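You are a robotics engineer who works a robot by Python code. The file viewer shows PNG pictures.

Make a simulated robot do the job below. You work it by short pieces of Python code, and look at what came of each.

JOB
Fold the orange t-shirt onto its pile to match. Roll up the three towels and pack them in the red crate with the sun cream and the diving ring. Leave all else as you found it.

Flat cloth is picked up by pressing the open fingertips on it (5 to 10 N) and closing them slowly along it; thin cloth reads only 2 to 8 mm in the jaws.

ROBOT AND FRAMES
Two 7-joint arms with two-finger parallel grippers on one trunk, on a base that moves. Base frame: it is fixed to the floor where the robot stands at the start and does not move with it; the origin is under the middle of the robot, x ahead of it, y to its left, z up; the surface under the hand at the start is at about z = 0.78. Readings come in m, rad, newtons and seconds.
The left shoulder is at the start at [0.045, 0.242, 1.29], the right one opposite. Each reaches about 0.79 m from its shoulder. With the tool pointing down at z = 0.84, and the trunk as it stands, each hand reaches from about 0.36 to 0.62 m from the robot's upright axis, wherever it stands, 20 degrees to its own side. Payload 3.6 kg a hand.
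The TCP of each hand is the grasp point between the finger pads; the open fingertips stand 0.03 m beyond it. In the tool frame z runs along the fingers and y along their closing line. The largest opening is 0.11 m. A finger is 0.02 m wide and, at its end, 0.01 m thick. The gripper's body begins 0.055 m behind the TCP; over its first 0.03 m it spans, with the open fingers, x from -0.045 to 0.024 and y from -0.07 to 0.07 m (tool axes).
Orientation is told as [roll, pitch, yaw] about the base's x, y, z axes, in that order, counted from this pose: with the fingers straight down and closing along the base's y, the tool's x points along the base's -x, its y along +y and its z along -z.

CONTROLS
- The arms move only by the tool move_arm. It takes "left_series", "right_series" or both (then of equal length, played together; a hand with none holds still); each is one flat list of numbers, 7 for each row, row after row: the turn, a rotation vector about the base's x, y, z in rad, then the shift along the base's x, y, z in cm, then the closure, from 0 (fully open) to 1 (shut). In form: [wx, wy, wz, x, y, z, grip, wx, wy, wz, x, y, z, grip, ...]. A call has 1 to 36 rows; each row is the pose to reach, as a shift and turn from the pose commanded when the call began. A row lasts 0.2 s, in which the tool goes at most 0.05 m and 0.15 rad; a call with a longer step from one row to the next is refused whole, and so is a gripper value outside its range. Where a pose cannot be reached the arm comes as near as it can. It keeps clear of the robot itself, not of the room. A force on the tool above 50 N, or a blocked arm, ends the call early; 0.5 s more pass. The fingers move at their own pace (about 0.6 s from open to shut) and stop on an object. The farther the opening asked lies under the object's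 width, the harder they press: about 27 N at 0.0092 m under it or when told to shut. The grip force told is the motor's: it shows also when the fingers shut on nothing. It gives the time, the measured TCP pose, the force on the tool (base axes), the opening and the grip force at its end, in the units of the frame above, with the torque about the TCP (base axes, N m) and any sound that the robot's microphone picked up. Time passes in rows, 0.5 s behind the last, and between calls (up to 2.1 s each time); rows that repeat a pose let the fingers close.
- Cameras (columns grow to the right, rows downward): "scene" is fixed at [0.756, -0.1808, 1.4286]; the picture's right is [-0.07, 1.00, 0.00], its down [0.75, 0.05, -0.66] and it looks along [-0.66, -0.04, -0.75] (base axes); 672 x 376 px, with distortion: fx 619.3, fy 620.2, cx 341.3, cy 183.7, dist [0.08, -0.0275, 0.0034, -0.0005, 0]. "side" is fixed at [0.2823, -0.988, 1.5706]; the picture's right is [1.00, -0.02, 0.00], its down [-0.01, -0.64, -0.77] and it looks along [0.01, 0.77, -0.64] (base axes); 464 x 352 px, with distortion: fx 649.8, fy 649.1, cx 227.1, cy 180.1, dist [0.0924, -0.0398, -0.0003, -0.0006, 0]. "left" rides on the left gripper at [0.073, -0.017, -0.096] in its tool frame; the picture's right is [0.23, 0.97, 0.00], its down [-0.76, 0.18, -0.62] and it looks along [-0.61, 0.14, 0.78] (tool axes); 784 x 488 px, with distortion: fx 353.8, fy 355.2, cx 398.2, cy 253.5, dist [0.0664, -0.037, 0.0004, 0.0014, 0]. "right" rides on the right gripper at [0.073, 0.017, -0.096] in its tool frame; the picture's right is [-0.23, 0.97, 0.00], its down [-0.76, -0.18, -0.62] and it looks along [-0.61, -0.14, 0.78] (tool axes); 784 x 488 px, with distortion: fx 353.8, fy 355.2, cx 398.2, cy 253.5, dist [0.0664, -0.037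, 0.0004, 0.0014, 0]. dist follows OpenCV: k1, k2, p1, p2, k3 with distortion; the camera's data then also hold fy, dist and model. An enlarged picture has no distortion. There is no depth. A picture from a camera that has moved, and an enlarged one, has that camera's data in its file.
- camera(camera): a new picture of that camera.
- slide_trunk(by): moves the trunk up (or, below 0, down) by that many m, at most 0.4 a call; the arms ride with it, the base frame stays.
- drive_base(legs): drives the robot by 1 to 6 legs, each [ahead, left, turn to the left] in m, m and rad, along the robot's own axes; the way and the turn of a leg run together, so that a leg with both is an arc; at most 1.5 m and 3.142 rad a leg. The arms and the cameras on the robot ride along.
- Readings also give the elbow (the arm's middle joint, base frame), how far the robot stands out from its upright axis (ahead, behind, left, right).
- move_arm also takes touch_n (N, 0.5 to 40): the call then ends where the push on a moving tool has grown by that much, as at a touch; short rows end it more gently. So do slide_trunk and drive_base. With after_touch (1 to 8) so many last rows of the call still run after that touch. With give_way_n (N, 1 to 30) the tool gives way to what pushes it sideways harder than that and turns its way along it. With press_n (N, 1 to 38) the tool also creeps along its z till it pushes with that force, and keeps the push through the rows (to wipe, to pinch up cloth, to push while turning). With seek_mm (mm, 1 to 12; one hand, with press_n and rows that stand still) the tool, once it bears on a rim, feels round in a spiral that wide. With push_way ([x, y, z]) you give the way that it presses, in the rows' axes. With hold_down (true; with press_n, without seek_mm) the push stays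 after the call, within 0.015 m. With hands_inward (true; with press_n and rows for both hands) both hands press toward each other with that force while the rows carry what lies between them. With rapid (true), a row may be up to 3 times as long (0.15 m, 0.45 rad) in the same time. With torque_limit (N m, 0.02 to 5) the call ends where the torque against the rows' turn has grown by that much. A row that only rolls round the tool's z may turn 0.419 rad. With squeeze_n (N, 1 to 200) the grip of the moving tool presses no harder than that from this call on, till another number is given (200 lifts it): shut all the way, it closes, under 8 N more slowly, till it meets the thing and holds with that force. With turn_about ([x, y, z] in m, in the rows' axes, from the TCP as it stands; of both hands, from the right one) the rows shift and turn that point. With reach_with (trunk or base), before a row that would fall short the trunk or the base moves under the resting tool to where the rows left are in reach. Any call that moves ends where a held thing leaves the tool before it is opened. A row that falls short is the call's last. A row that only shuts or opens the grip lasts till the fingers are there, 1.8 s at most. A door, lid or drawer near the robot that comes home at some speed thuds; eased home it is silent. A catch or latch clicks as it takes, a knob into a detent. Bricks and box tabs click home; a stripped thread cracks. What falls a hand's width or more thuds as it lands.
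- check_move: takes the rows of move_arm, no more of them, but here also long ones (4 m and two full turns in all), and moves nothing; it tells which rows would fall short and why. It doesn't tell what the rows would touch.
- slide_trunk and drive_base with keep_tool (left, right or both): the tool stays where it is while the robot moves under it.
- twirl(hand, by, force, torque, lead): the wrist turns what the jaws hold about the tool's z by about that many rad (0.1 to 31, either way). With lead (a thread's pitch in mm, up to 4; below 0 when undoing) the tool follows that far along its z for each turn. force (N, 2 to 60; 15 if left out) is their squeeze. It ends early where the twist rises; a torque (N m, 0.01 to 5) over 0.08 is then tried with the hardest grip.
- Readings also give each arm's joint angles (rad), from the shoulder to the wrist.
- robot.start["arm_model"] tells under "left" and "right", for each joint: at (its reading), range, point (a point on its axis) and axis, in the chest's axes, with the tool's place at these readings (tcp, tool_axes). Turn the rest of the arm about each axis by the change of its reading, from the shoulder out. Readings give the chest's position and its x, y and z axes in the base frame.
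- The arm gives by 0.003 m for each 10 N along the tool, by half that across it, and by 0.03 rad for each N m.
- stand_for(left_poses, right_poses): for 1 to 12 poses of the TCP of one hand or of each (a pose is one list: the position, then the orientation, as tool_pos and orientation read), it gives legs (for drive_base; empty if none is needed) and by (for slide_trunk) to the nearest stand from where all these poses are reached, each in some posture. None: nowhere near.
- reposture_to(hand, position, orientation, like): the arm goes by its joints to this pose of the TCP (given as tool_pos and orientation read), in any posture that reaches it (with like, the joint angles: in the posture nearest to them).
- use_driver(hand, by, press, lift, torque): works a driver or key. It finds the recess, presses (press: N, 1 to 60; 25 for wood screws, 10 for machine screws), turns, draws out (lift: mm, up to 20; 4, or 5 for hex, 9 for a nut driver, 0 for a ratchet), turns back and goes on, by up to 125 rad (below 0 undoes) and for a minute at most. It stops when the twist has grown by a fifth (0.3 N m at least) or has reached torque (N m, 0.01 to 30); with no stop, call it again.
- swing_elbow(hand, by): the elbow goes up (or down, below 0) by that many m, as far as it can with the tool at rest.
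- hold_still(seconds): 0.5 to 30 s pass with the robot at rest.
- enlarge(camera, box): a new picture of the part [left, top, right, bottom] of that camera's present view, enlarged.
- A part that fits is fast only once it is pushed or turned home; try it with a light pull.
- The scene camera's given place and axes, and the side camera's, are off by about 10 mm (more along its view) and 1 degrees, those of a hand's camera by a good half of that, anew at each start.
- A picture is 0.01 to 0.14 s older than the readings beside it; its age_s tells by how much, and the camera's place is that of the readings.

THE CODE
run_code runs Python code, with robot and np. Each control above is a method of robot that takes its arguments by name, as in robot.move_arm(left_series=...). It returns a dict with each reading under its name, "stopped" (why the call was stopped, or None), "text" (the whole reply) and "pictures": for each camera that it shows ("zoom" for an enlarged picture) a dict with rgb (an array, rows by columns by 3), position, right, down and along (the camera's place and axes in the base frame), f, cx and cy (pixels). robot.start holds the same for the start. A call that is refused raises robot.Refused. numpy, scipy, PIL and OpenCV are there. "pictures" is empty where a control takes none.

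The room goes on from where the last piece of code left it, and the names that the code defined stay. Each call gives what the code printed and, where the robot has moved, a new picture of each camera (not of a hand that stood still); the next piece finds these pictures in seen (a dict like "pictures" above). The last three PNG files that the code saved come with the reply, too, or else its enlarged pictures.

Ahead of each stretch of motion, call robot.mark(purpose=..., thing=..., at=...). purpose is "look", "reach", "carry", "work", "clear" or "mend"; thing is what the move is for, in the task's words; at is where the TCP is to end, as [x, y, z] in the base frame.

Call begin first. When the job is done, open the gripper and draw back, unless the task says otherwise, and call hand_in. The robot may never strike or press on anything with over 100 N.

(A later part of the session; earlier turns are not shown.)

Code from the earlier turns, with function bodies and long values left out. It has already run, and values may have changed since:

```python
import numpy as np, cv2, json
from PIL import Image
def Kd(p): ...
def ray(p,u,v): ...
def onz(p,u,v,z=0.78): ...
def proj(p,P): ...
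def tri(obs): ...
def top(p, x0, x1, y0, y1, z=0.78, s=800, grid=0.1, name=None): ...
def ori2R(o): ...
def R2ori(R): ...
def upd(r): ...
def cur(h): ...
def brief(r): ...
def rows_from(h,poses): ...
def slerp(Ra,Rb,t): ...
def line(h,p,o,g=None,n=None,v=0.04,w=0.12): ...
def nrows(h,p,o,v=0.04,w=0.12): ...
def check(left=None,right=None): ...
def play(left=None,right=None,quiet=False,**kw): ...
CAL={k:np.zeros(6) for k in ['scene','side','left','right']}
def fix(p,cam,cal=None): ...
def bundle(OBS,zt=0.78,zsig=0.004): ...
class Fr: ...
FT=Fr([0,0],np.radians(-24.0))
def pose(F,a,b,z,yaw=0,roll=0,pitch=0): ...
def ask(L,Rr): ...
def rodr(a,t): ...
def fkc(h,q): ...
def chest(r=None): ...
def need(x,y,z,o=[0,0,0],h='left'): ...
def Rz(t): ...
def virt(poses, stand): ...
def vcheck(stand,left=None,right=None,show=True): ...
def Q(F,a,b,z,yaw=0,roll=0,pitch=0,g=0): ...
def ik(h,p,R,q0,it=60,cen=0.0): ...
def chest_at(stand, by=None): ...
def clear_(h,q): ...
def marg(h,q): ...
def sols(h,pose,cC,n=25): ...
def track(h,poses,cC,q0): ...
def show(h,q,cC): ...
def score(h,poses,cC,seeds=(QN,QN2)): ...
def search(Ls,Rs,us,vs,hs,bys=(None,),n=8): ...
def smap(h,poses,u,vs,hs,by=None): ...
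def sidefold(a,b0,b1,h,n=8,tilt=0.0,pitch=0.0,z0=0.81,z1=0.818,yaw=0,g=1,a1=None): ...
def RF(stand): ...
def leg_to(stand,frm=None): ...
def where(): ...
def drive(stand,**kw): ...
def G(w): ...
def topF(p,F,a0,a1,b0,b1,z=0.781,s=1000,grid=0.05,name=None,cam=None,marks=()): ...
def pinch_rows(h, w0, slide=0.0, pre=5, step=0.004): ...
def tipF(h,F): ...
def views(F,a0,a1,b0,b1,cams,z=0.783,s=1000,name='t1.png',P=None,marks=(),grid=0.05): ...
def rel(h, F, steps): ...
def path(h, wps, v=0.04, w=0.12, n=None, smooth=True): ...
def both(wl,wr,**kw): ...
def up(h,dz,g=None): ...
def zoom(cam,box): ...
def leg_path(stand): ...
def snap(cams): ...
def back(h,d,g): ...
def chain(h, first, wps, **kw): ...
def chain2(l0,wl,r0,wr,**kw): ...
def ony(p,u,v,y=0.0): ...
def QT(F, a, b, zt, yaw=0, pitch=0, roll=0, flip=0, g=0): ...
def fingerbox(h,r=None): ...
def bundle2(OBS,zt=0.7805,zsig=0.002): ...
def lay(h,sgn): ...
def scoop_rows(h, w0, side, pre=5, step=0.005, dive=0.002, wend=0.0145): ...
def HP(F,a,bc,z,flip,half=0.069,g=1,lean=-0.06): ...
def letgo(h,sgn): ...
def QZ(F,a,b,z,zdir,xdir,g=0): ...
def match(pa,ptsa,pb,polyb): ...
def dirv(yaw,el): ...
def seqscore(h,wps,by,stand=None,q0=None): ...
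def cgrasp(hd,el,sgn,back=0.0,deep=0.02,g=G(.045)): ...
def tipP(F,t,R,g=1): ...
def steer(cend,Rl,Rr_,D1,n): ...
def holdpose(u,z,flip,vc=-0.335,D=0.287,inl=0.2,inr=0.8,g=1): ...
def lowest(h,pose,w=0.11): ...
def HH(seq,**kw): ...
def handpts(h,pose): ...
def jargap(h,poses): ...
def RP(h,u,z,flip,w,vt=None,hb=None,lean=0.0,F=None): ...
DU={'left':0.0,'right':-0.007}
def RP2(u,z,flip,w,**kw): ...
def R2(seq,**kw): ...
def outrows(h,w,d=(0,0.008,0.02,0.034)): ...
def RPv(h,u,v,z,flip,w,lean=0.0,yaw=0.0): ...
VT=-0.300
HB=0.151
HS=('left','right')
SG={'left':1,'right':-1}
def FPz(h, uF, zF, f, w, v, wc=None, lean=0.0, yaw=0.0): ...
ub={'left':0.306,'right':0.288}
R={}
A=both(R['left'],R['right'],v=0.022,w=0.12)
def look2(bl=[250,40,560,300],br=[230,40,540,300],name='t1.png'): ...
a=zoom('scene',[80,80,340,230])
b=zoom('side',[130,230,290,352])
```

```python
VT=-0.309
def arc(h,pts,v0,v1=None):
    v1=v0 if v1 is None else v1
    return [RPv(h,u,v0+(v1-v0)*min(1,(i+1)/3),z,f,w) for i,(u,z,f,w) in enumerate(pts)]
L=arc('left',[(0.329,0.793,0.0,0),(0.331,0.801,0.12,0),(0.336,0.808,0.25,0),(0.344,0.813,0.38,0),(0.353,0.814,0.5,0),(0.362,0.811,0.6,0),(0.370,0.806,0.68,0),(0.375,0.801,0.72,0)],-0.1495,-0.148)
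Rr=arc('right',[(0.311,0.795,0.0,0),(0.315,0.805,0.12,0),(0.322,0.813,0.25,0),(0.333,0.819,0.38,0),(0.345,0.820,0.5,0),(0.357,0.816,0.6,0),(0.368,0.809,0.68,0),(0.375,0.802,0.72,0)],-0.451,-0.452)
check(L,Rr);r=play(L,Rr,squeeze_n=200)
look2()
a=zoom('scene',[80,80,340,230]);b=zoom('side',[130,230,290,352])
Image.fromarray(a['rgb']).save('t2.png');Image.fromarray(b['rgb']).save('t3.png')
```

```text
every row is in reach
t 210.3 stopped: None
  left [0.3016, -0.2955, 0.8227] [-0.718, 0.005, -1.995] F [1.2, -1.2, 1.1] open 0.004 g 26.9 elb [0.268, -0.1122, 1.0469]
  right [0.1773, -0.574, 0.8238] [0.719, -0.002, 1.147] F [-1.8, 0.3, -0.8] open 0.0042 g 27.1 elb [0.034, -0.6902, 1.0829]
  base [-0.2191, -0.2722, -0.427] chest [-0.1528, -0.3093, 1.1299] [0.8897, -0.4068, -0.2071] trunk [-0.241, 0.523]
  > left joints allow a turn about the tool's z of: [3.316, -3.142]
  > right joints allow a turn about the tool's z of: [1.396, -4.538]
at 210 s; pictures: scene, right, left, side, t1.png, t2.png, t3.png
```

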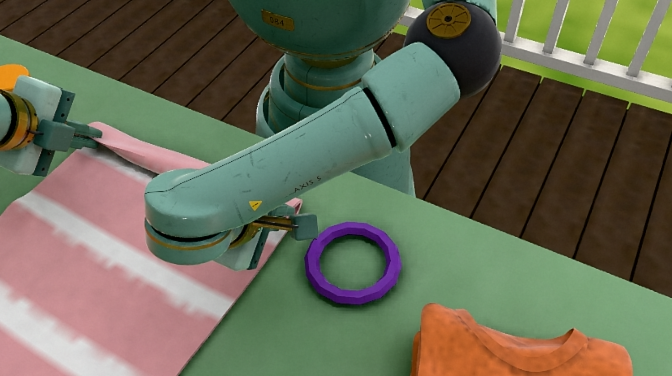

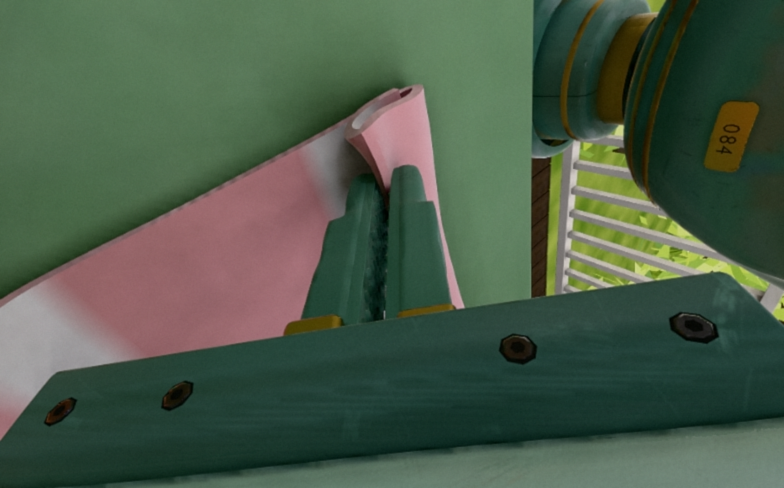

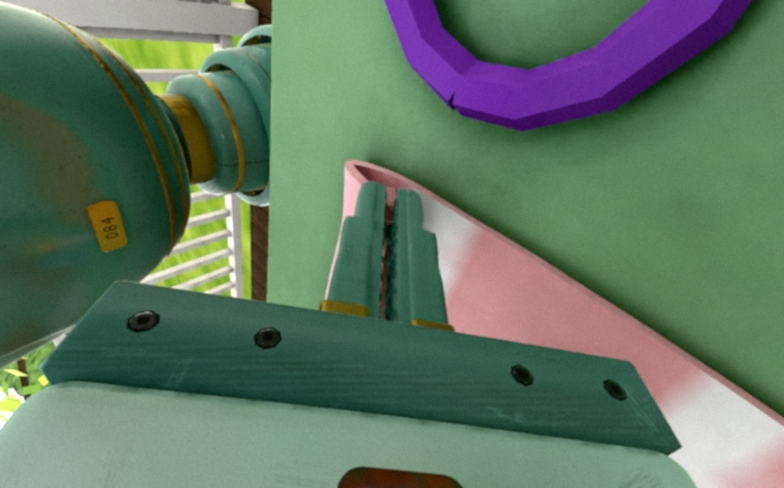

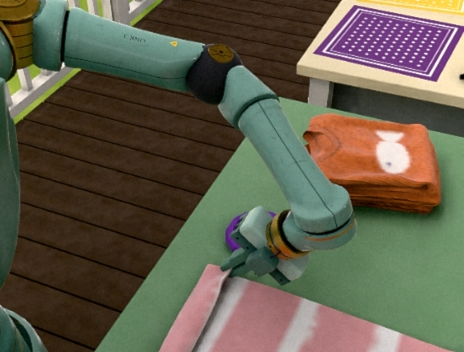

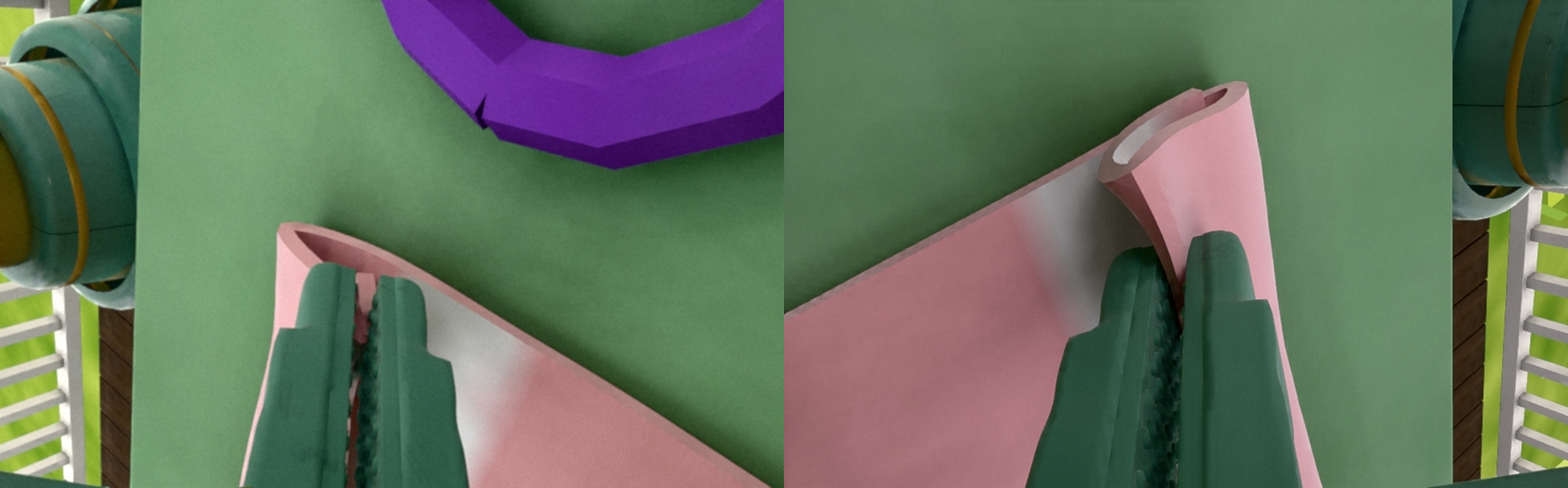

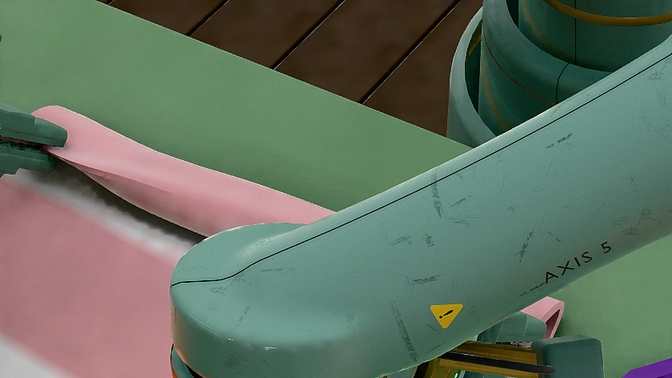

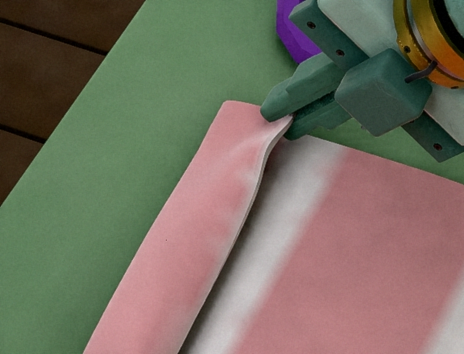

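```python
def arc2(h,pts):
    # (u, distance out from the towel's middle, z, flip, opening)
    return [RPv(h,u+DU[h],VT+SG[h]*b,z,f,w) for u,b,z,f,w in pts]
L=arc2('left',[(0.376,0.161,0.801,0.72,0.012),(0.378,0.162,0.802,0.72,0.016),(0.382,0.170,0.804,0.72,0.018),(0.387,0.179,0.809,0.68,0.02),(0.391,0.184,0.818,0.58,0.026),(0.388,0.178,0.830,0.45,0.036),(0.378,0.165,0.838,0.31,0.046),(0.368,0.152,0.840,0.17,0.056)])
Rr=arc2('right',[(0.383,0.143,0.802,0.72,0.012),(0.385,0.144,0.803,0.72,0.016),(0.390,0.148,0.805,0.72,0.018),(0.396,0.152,0.810,0.68,0.02),(0.398,0.155,0.819,0.58,0.026),(0.392,0.154,0.830,0.45,0.036),(0.380,0.151,0.838,0.31,0.046),(0.368,0.148,0.840,0.17,0.056)])
check(L,Rr);r=play(L,Rr)
def rv(u0=0.26,u1=0.48,z=0.79):
    P=seen if False else snap(['left','right'])
    a=topF(P['left'],FT,u0,u1,VT+0.05,VT+0.21,z=z,s=2500,grid=0.02,cam='left');b=topF(P['right'],FT,u0,u1,VT-0.21,VT-0.05,z=z,s=2500,grid=0.02,cam='right')
    Image.fromarray(np.hstack([a,b])).save('t3.png')
look2([230,10,580,260],[210,10,560,260]);rv()
a=zoom('scene',[80,80,340,230]);Image.fromarray(a['rgb']).save('t2.png')
```

```text
every row is in reach
t 212.4 stopped: None
  left [0.2767, -0.2953, 0.8692] [-0.171, -0.005, -1.986] F [0.3, -0.8, 0.4] open 0.0558 g 0.0 elb [0.2631, -0.021, 1.066]
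  right [0.1483, -0.5667, 0.8701] [0.169, 0.002, 1.152] F [-0.6, -0.2, -0.6] open 0.0562 g 0.0 elb [-0.0252, -0.7679, 1.139]
  base [-0.2191, -0.2722, -0.427] chest [-0.1528, -0.3093, 1.1299] [0.8898, -0.4068, -0.2071] trunk [-0.241, 0.523]
  > left joints allow a turn about the tool's z of: [3.665, -3.316]
  > right joints allow a turn about the tool's z of: [0.698, -5.236]
at 212 s; pictures: scene, right, left, side, t1.png, t3.png, t2.png
```

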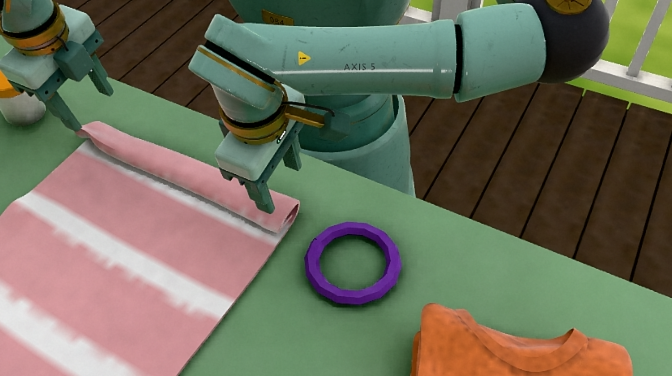

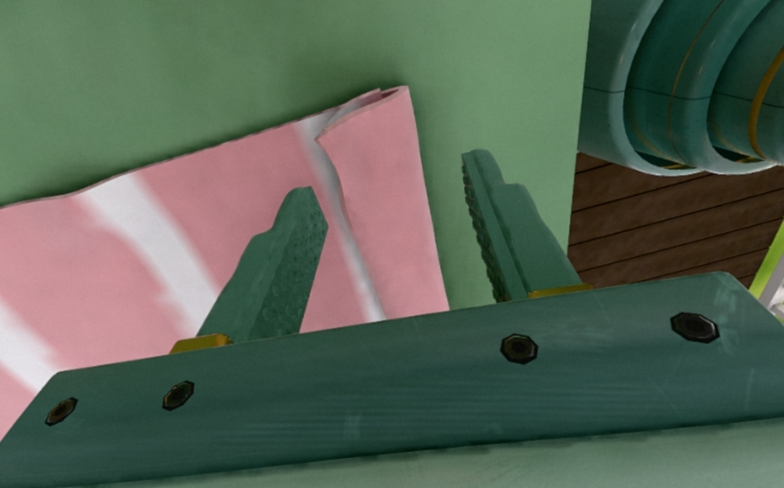

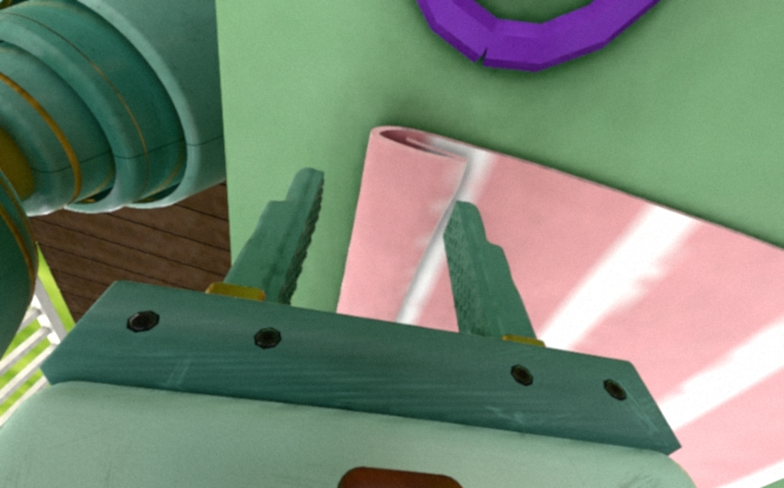

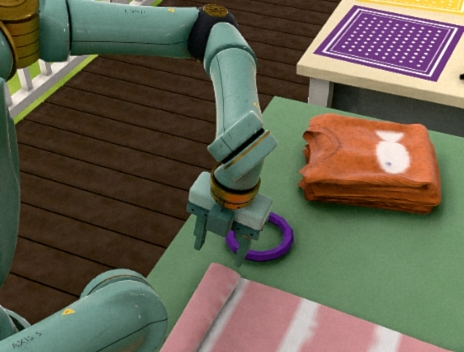

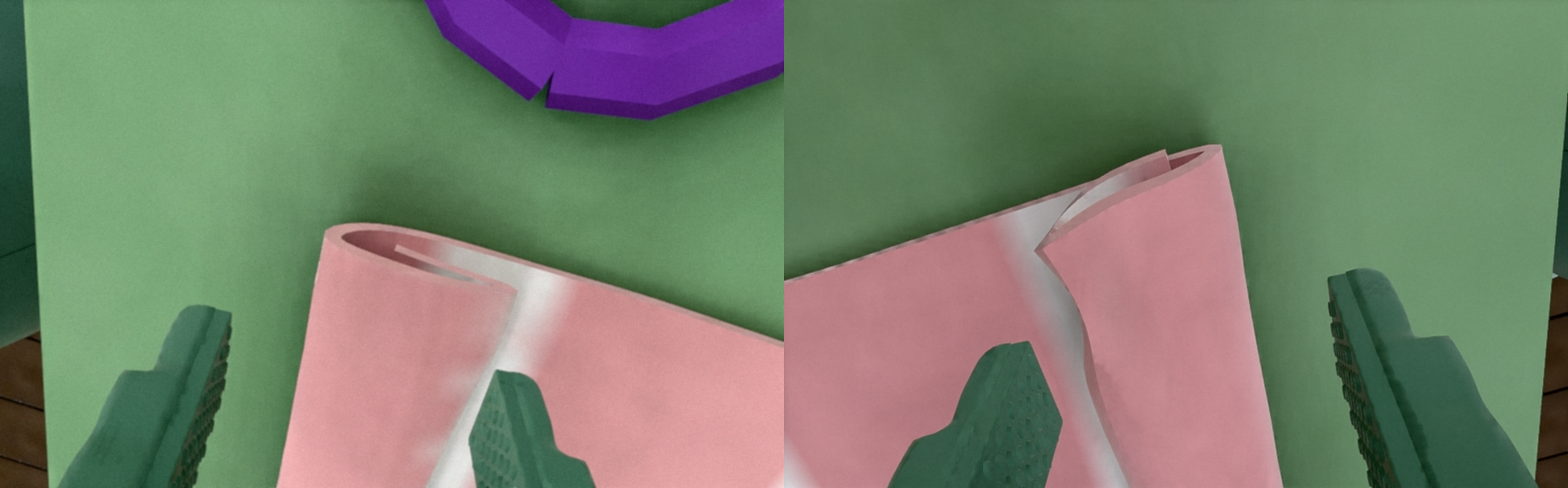

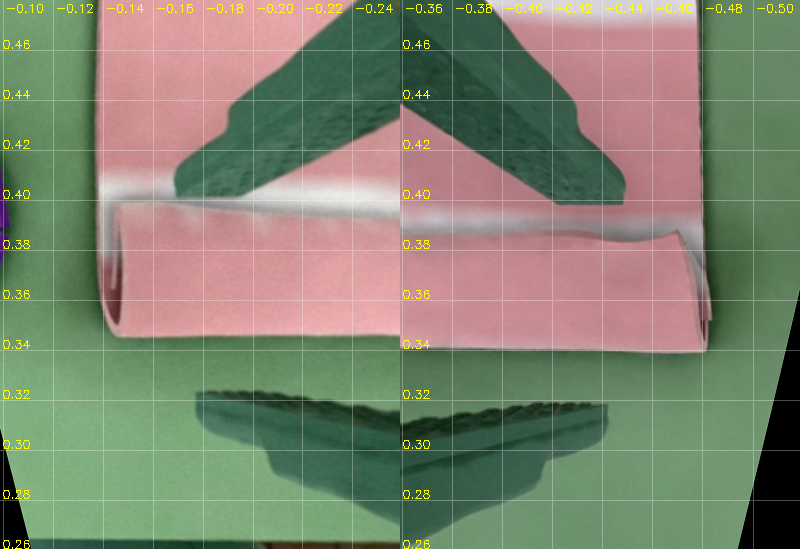

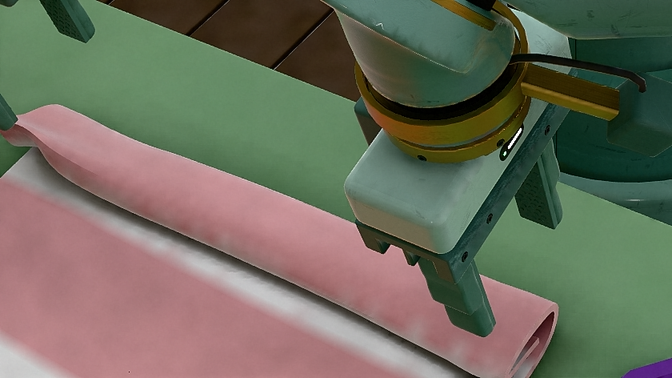

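```python
def NPz(h,uN,zN,f,w,v,wc=None):
    return RPv(h,uN+w/2*np.cos(f),v,zN-w/2*np.sin(f),f,w if wc is None else wc)
core={'left':(0.346,0.397),'right':(0.340,0.384)}
HB=0.142
R={}
for h in HS:
    ub_,uf_=core[h];v=VT+SG[h]*HB;w0=uf_-ub_+0.012
    R[h]=[FPz(h,uf_+0.005,0.815,-0.1,w0,v),FPz(h,uf_+0.005,0.790,-0.12,w0,v)]
A=both(R['left'],R['right'],v=0.018,w=0.13)
for h in HS:
    ub_,uf_=core[h];v=VT+SG[h]*HB;W=uf_-ub_
    K=[(0.002,0.7895,-0.12,W+0.004),(-0.001,0.789,-0.1,W-0.003),(-0.003,0.789,-0.02,W-0.010),(-0.004,0.791,0.11,W-0.015),(-0.005,0.793,0.25,0.030),(-0.005,0.795,0.39,0.026),(-0.004,0.796,0.53,0.022),(-0.002,0.796,0.66,0.019),(0.001,0.795,0.78,0.019)]
    u1=0.395+DU[h]
    A[h]+=[FPz(h,uf_+(u1-uf_)*i/8+du,z,f,w,v+SG[h]*0.003*min(1,max(0,(i-2)/3))) for i,(du,z,f,w) in enumerate(K)]
robot.mark(purpose='work',thing='pink towel',at=list(FT.w(0.41,-0.309,0.82)))
check(**A);r=play(**A)
def look3():
    look2()
    a=zoom('scene',[70,80,340,240]);b=zoom('side',[130,230,290,352])
    Image.fromarray(np.hstack([a['rgb'][:352],b['rgb'][:352]])).save('t2.png')
look3()
```

```text
every row is in reach
t 216.3 stopped: None
  left [0.3073, -0.316, 0.8232] [-0.757, -0.002, -1.991] F [1.0, -1.4, 0.7] open 0.019 g 0.8 elb [0.2621, -0.144, 1.0389]
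  right [0.1838, -0.5783, 0.8223] [0.784, -0.002, 1.148] F [-1.3, 0.8, -0.8] open 0.0194 g 0.2 elb [0.0442, -0.667, 1.075]
  base [-0.2191, -0.2722, -0.427] chest [-0.1534, -0.3094, 1.1312] [0.89, -0.4069, -0.2057] trunk [-0.241, 0.523]
  > left joints allow a turn about the tool's z of: [3.142, -2.967]
  > right joints allow a turn about the tool's z of: [1.571, -4.363]
at 216 s; pictures: scene, right, left, side, t1.png, t2.png
```

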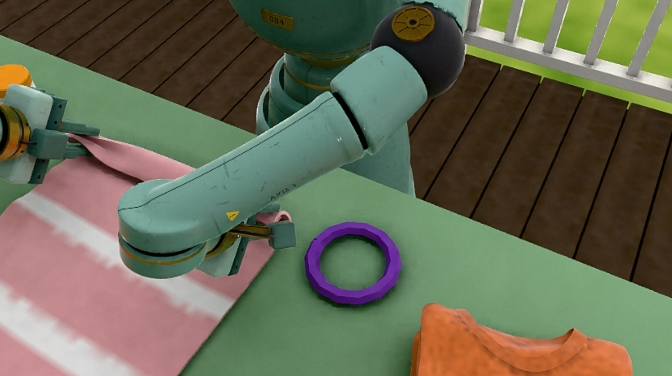

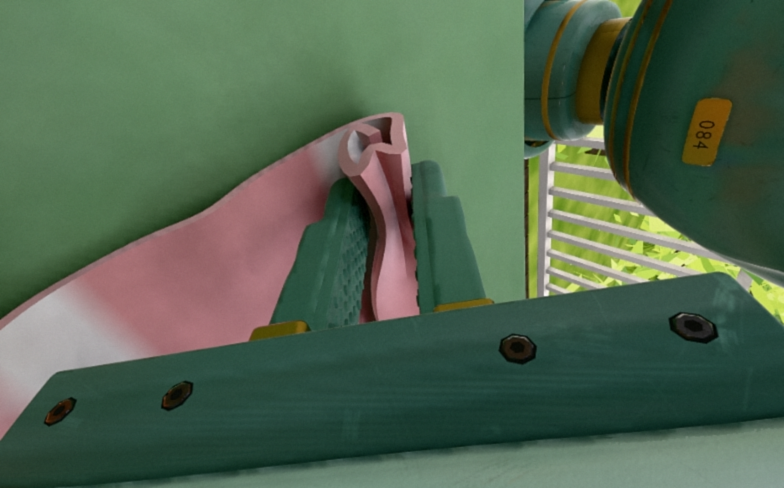

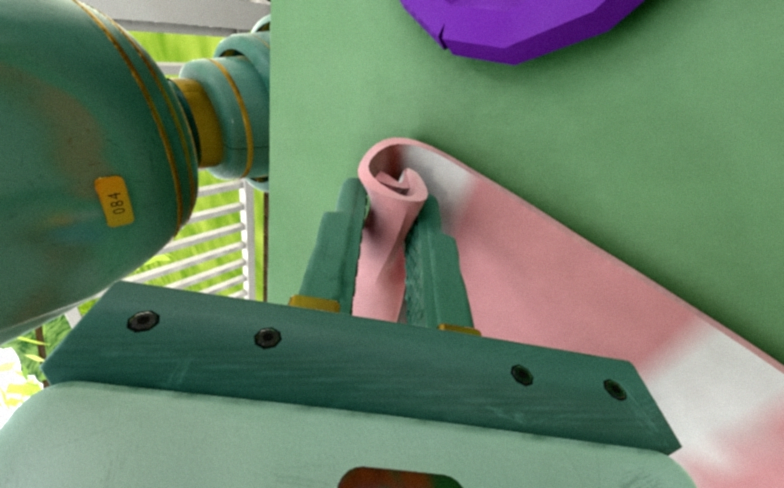

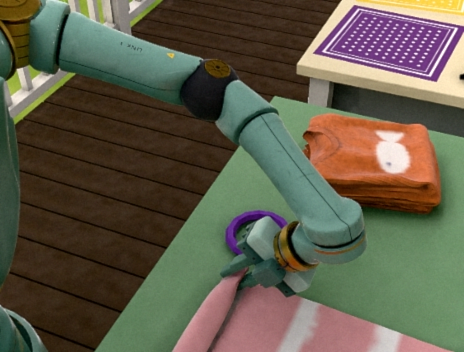

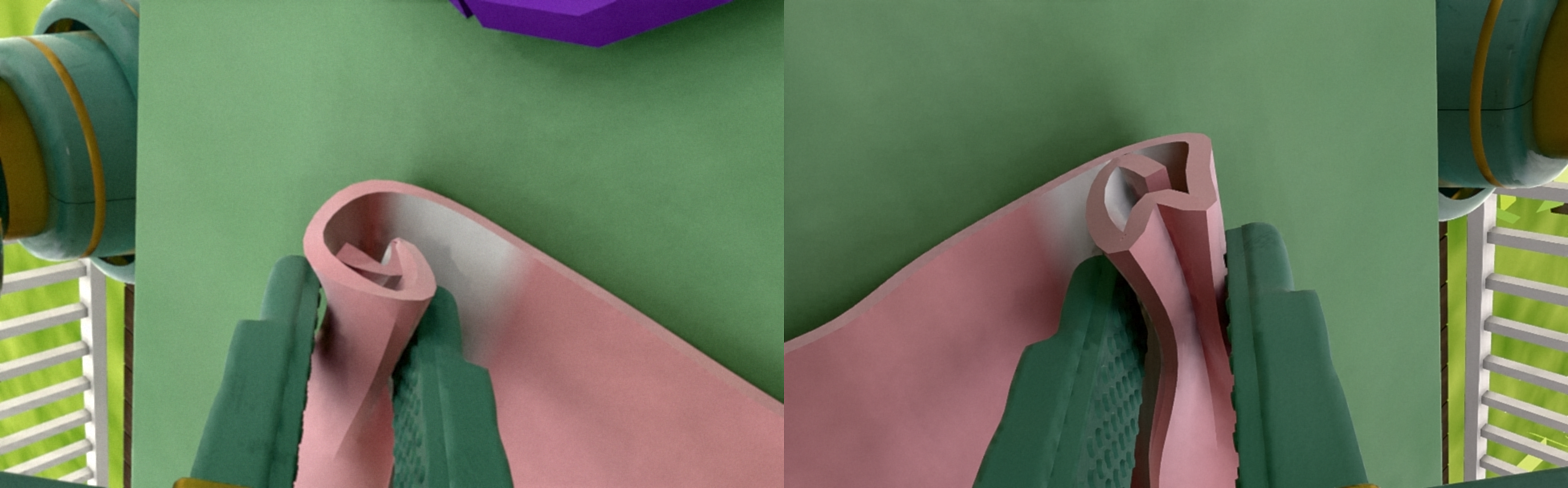

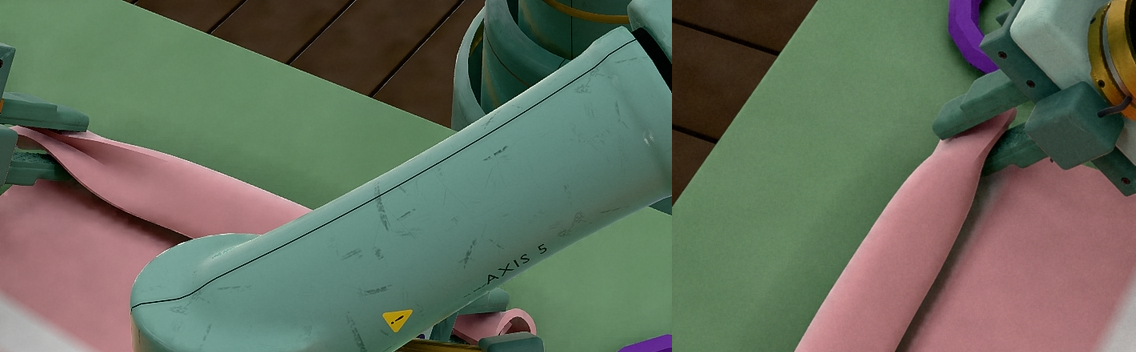

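```python
A={}
for h in HS:
    v=VT+SG[h]*(HB+0.003);u1=0.395+DU[h]
    K=[(-0.011,0.8085,0.68,0.026),(-0.007,0.808,0.55,0.034),(-0.001,0.807,0.41,0.042),(0.006,0.805,0.28,0.050),(0.014,0.805,0.15,0.055),(0.018,0.812,0.05,0.058),(0.008,0.830,-0.02,0.058),(-0.014,0.838,-0.05,0.058)]
    A[h]=[NPz(h,u1+du,z,f,w,v) for du,z,f,w in K]
check(**A);r=play(**A)
def look4(u0=0.30,u1=0.52):
    look2([230,10,580,260],[210,10,560,260]);rv(u0,u1)
    a=zoom('scene',[60,80,340,260]);Image.fromarray(a['rgb']).save('t2.png')
look4()
```

```text
every row is in reach
t 218.6 stopped: None
  left [0.3062, -0.3154, 0.8692] [0.045, 0.003, -1.991] F [-0.3, -0.5, 0.0] open 0.0584 g 0.1 elb [0.2581, -0.026, 1.0369]
  right [0.1816, -0.5783, 0.8699] [-0.051, 0.003, 1.152] F [-0.2, 0.5, -0.2] open 0.0579 g 0.1 elb [-0.023, -0.7641, 1.153]
  base [-0.2191, -0.2722, -0.427] chest [-0.1532, -0.3093, 1.1301] [0.8899, -0.4068, -0.2065] trunk [-0.241, 0.523]
  > left joints allow a turn about the tool's z of: [3.491, -2.967]
  > right joints allow a turn about the tool's z of: [1.047, -5.411]
at 219 s; pictures: scene, right, left, side, t1.png, t3.png, t2.png
```

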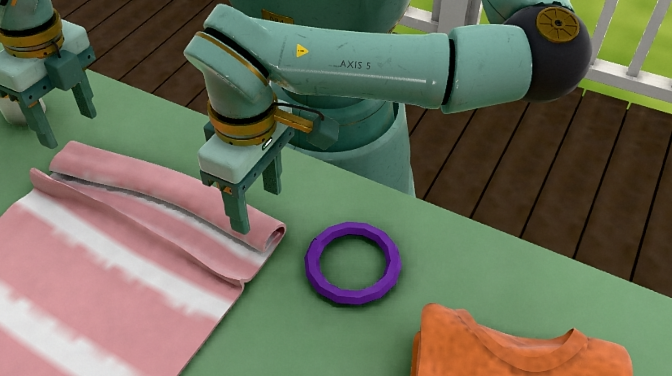

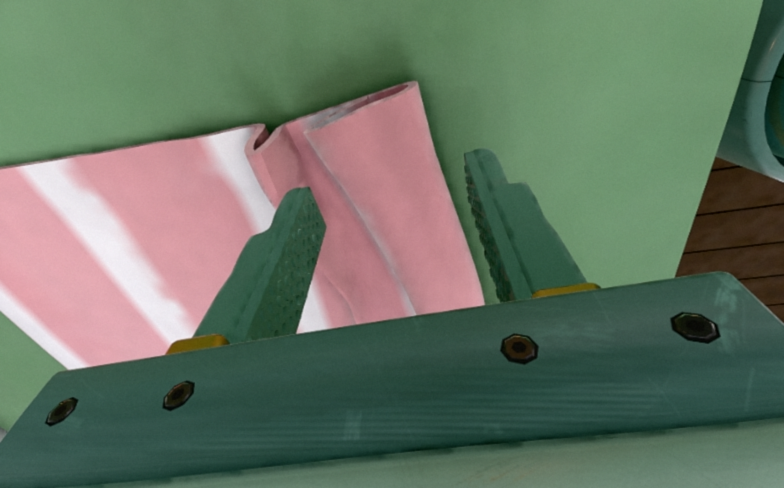

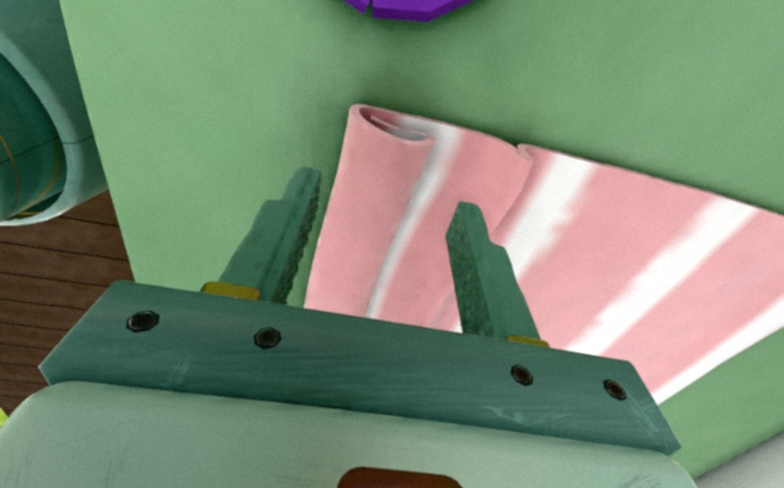

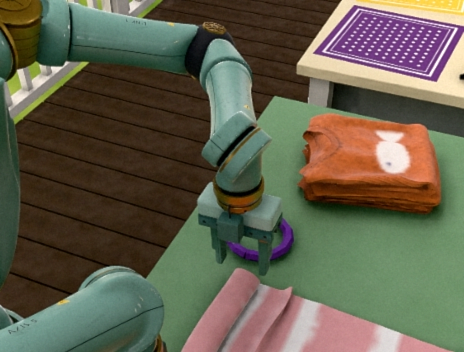

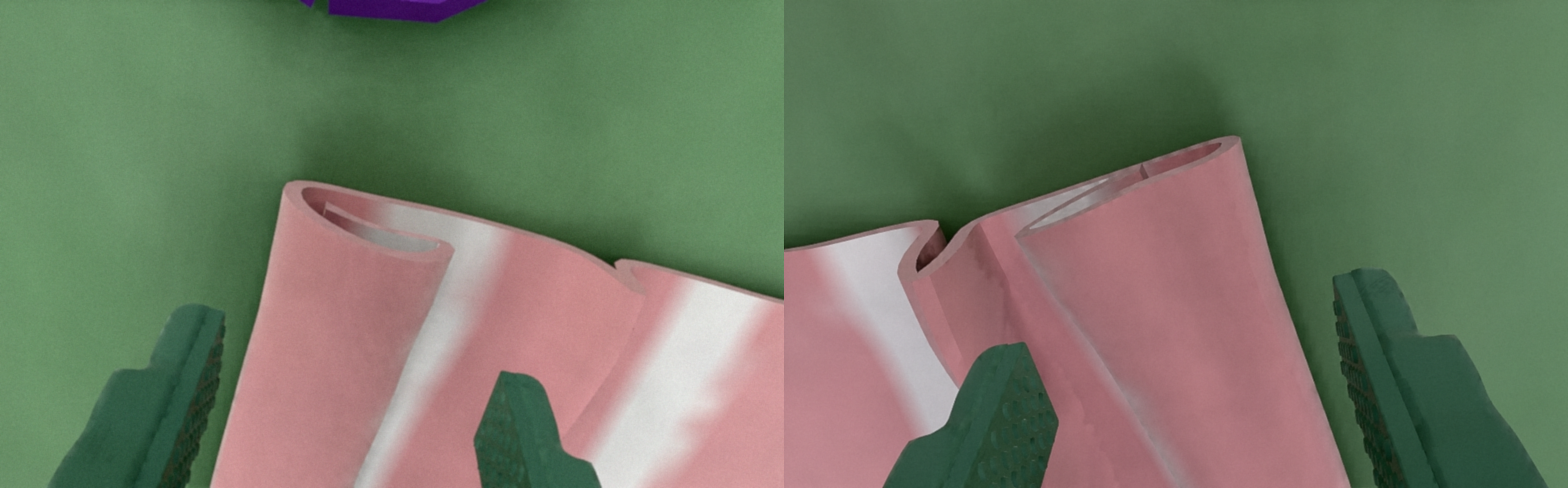

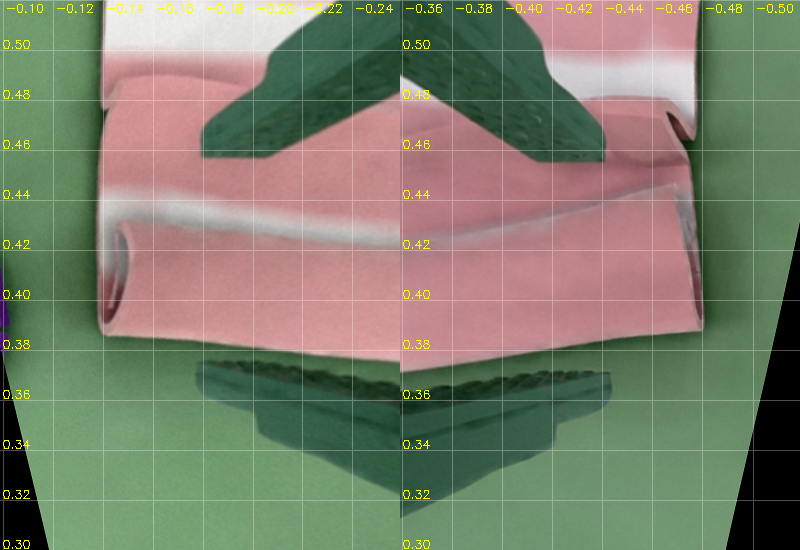

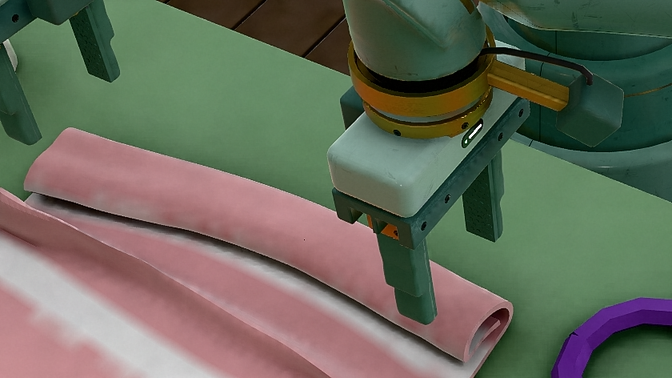

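```python
def grab_rows(core,T,hb,d=0.028,zN=0.7822,wend=0.012,vv=0.02):
    R={};A={}
    w0=d+0.008
    f0=-np.arcsin(min(0.5,(T+0.780-zN)/w0))
    for h in HS:
        v=VT+SG[h]*hb;uF=core[h][0]-0.007+w0*np.cos(f0);zF=zN-w0*np.sin(f0)
        R[h]=[FPz(h,uF-0.002,zF+0.018,f0,w0,v),FPz(h,uF,zF,f0,w0,v)]
    A=both(R['left'],R['right'],v=vv,w=0.13)
    for h in HS:
        v=VT+SG[h]*hb;uF=core[h][0]-0.007+w0*np.cos(f0);zF=zN-w0*np.sin(f0)
        ws=np.linspace(w0,wend,5)[1:]
        for i,w in enumerate(ws):
            A[h].append(FPz(h,uF-0.0007*(i+1),max(zF-0.001*(i+1),zN-w*np.sin(f0)),f0,w,v,max(0,w-0.004) if i<3 else 0))
        A[h].append(A[h][-1])
    return A
core={'left':(0.385,0.430),'right':(0.384,0.440)}
HB=0.149
A=grab_rows(core,0.010,HB)
robot.mark(purpose='mend',thing='pink towel',at=list(FT.w(0.41,-0.309,0.817)))
check(**A);r=play(**A,squeeze_n=9)
look3()
```

```text
every row is in reach
t 220.6 stopped: None
  left [0.2987, -0.3085, 0.8153] [0.225, 0.002, -1.988] F [0.0, -0.1, 2.4] open 0.0283 g 1.1 elb [0.2372, -0.003, 0.9991]
  right [0.1774, -0.58, 0.8148] [-0.216, -0.002, 1.155] F [0.3, -0.6, 2.2] open 0.028 g 1.6 elb [-0.025, -0.7681, 1.1199]
  base [-0.2191, -0.2722, -0.427] chest [-0.1531, -0.3093, 1.1301] [0.8898, -0.4069, -0.2065] trunk [-0.241, 0.523]
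  > left joints allow a turn about the tool's z of: [3.142, -2.793]
  > right joints allow a turn about the tool's z of: [0.698, -5.934]
at 221 s; pictures: scene, right, left, side, t1.png, t2.png
```

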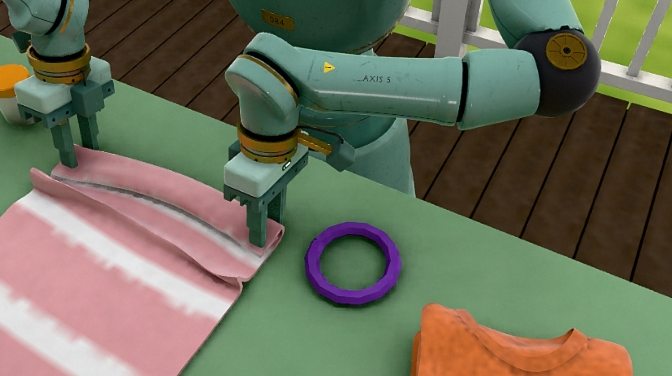

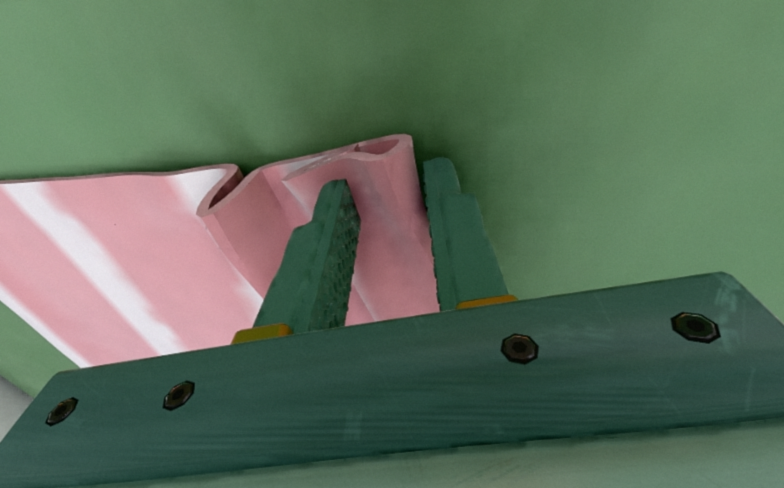

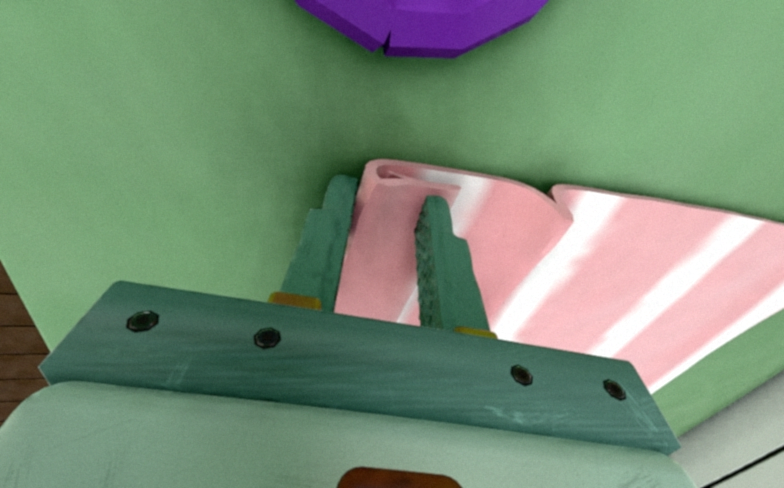

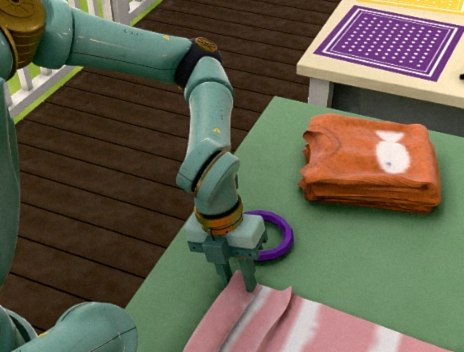

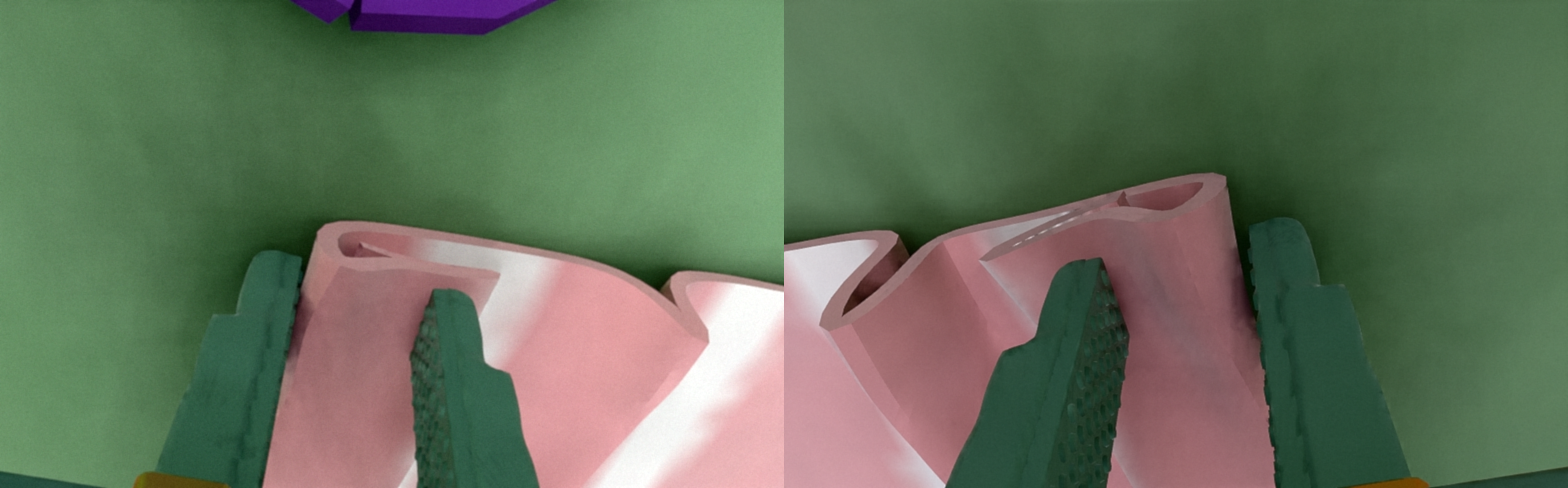

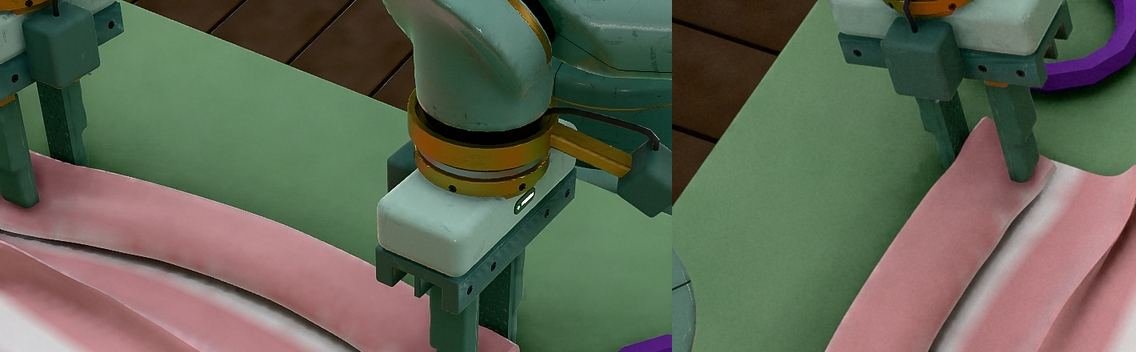

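```python
r=robot.camera(camera='left');print(r['text'][:1500])
look3()
```

```text
taken
at 221 s; pictures: t1.png, t2.png
```

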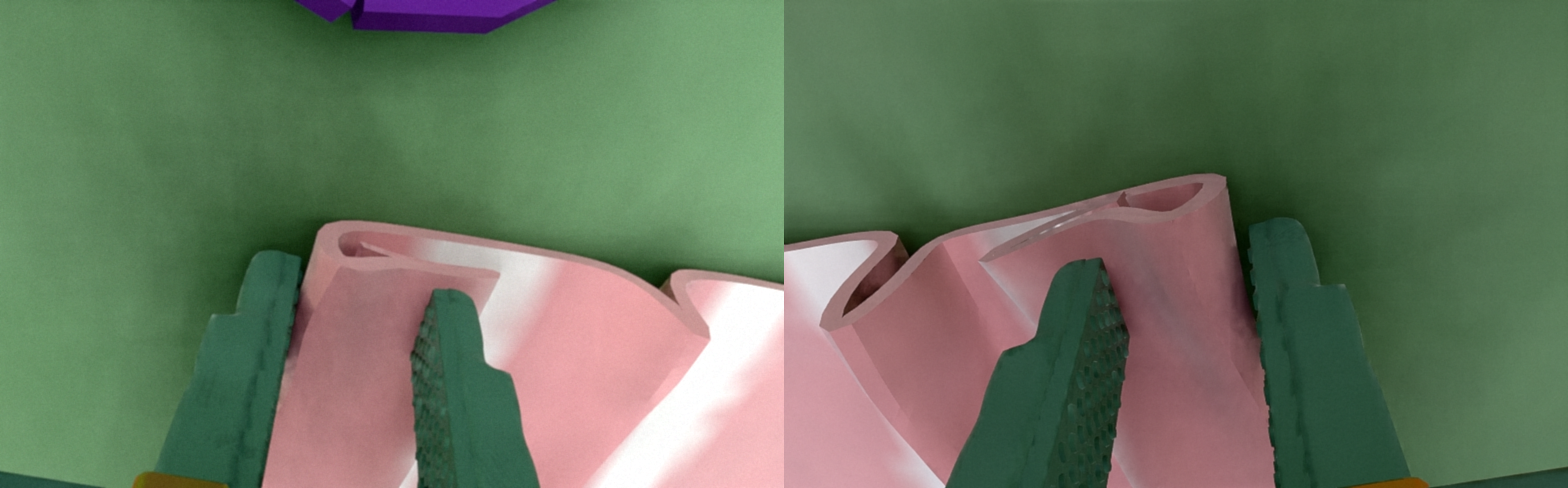

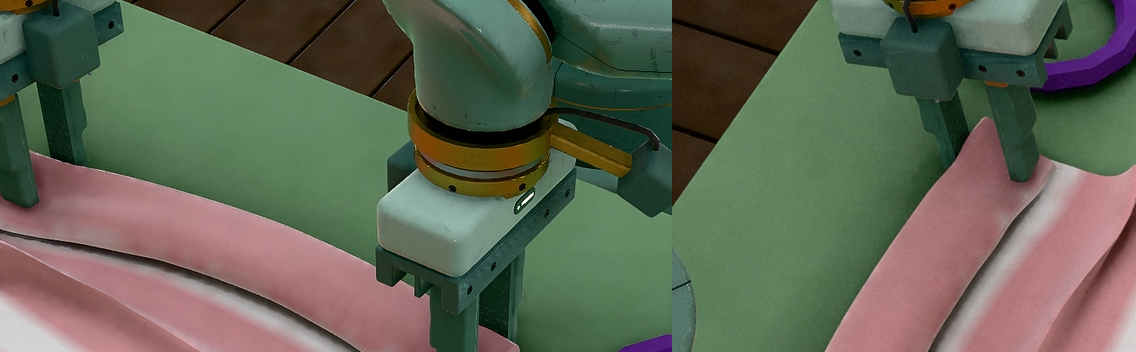

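```python
A={}
for h in HS:
    t=tipF(h,FT);print(t);f=-0.22;uN=t[0]-0.014*np.cos(f);v=VT+SG[h]*HB
    A[h]=[RPv(h,uN+w/2*np.cos(f),v,z,f,wc) for w,wc,z in[(0.024,0.022,0.7858),(0.018,0.015,0.7862),(0.012,0.0065,0.7868),(0.009,0.0065,0.787)]]
r=play(**A,squeeze_n=200)
look3()
```

```text
[ 0.40504737 -0.16026684  0.78605624]
[ 0.40439973 -0.45762286  0.78549718]
t 222.7 stopped: stopped in row 4 (right hand): the held thing left the tool; the commanded pose is now the measured one
  left [0.2908, -0.3046, 0.8182] [0.225, 0.002, -1.986] F [-0.3, -0.1, 2.6] open 0.0114 g 13.0 elb [0.2359, 0.0012, 1.0009]
  right [0.1682, -0.5765, 0.8172] [-0.222, 0.003, 1.15] F [0.1, -0.2, 2.5] open 0.0054 g 15.1 elb [-0.026, -0.7699, 1.122]
  base [-0.2191, -0.2722, -0.427] chest [-0.1533, -0.3093, 1.13] [0.8899, -0.4068, -0.2064] trunk [-0.24, 0.523]
  > left joints allow a turn about the tool's z of: [3.142, -2.793]
  > right joints allow a turn about the tool's z of: [0.698, -6.109]
  > stopped in row 4 (right hand): the held thing left the tool; the commanded pose is now the measured one
at 223 s; pictures: scene, right, left, side, t1.png, t2.png
```

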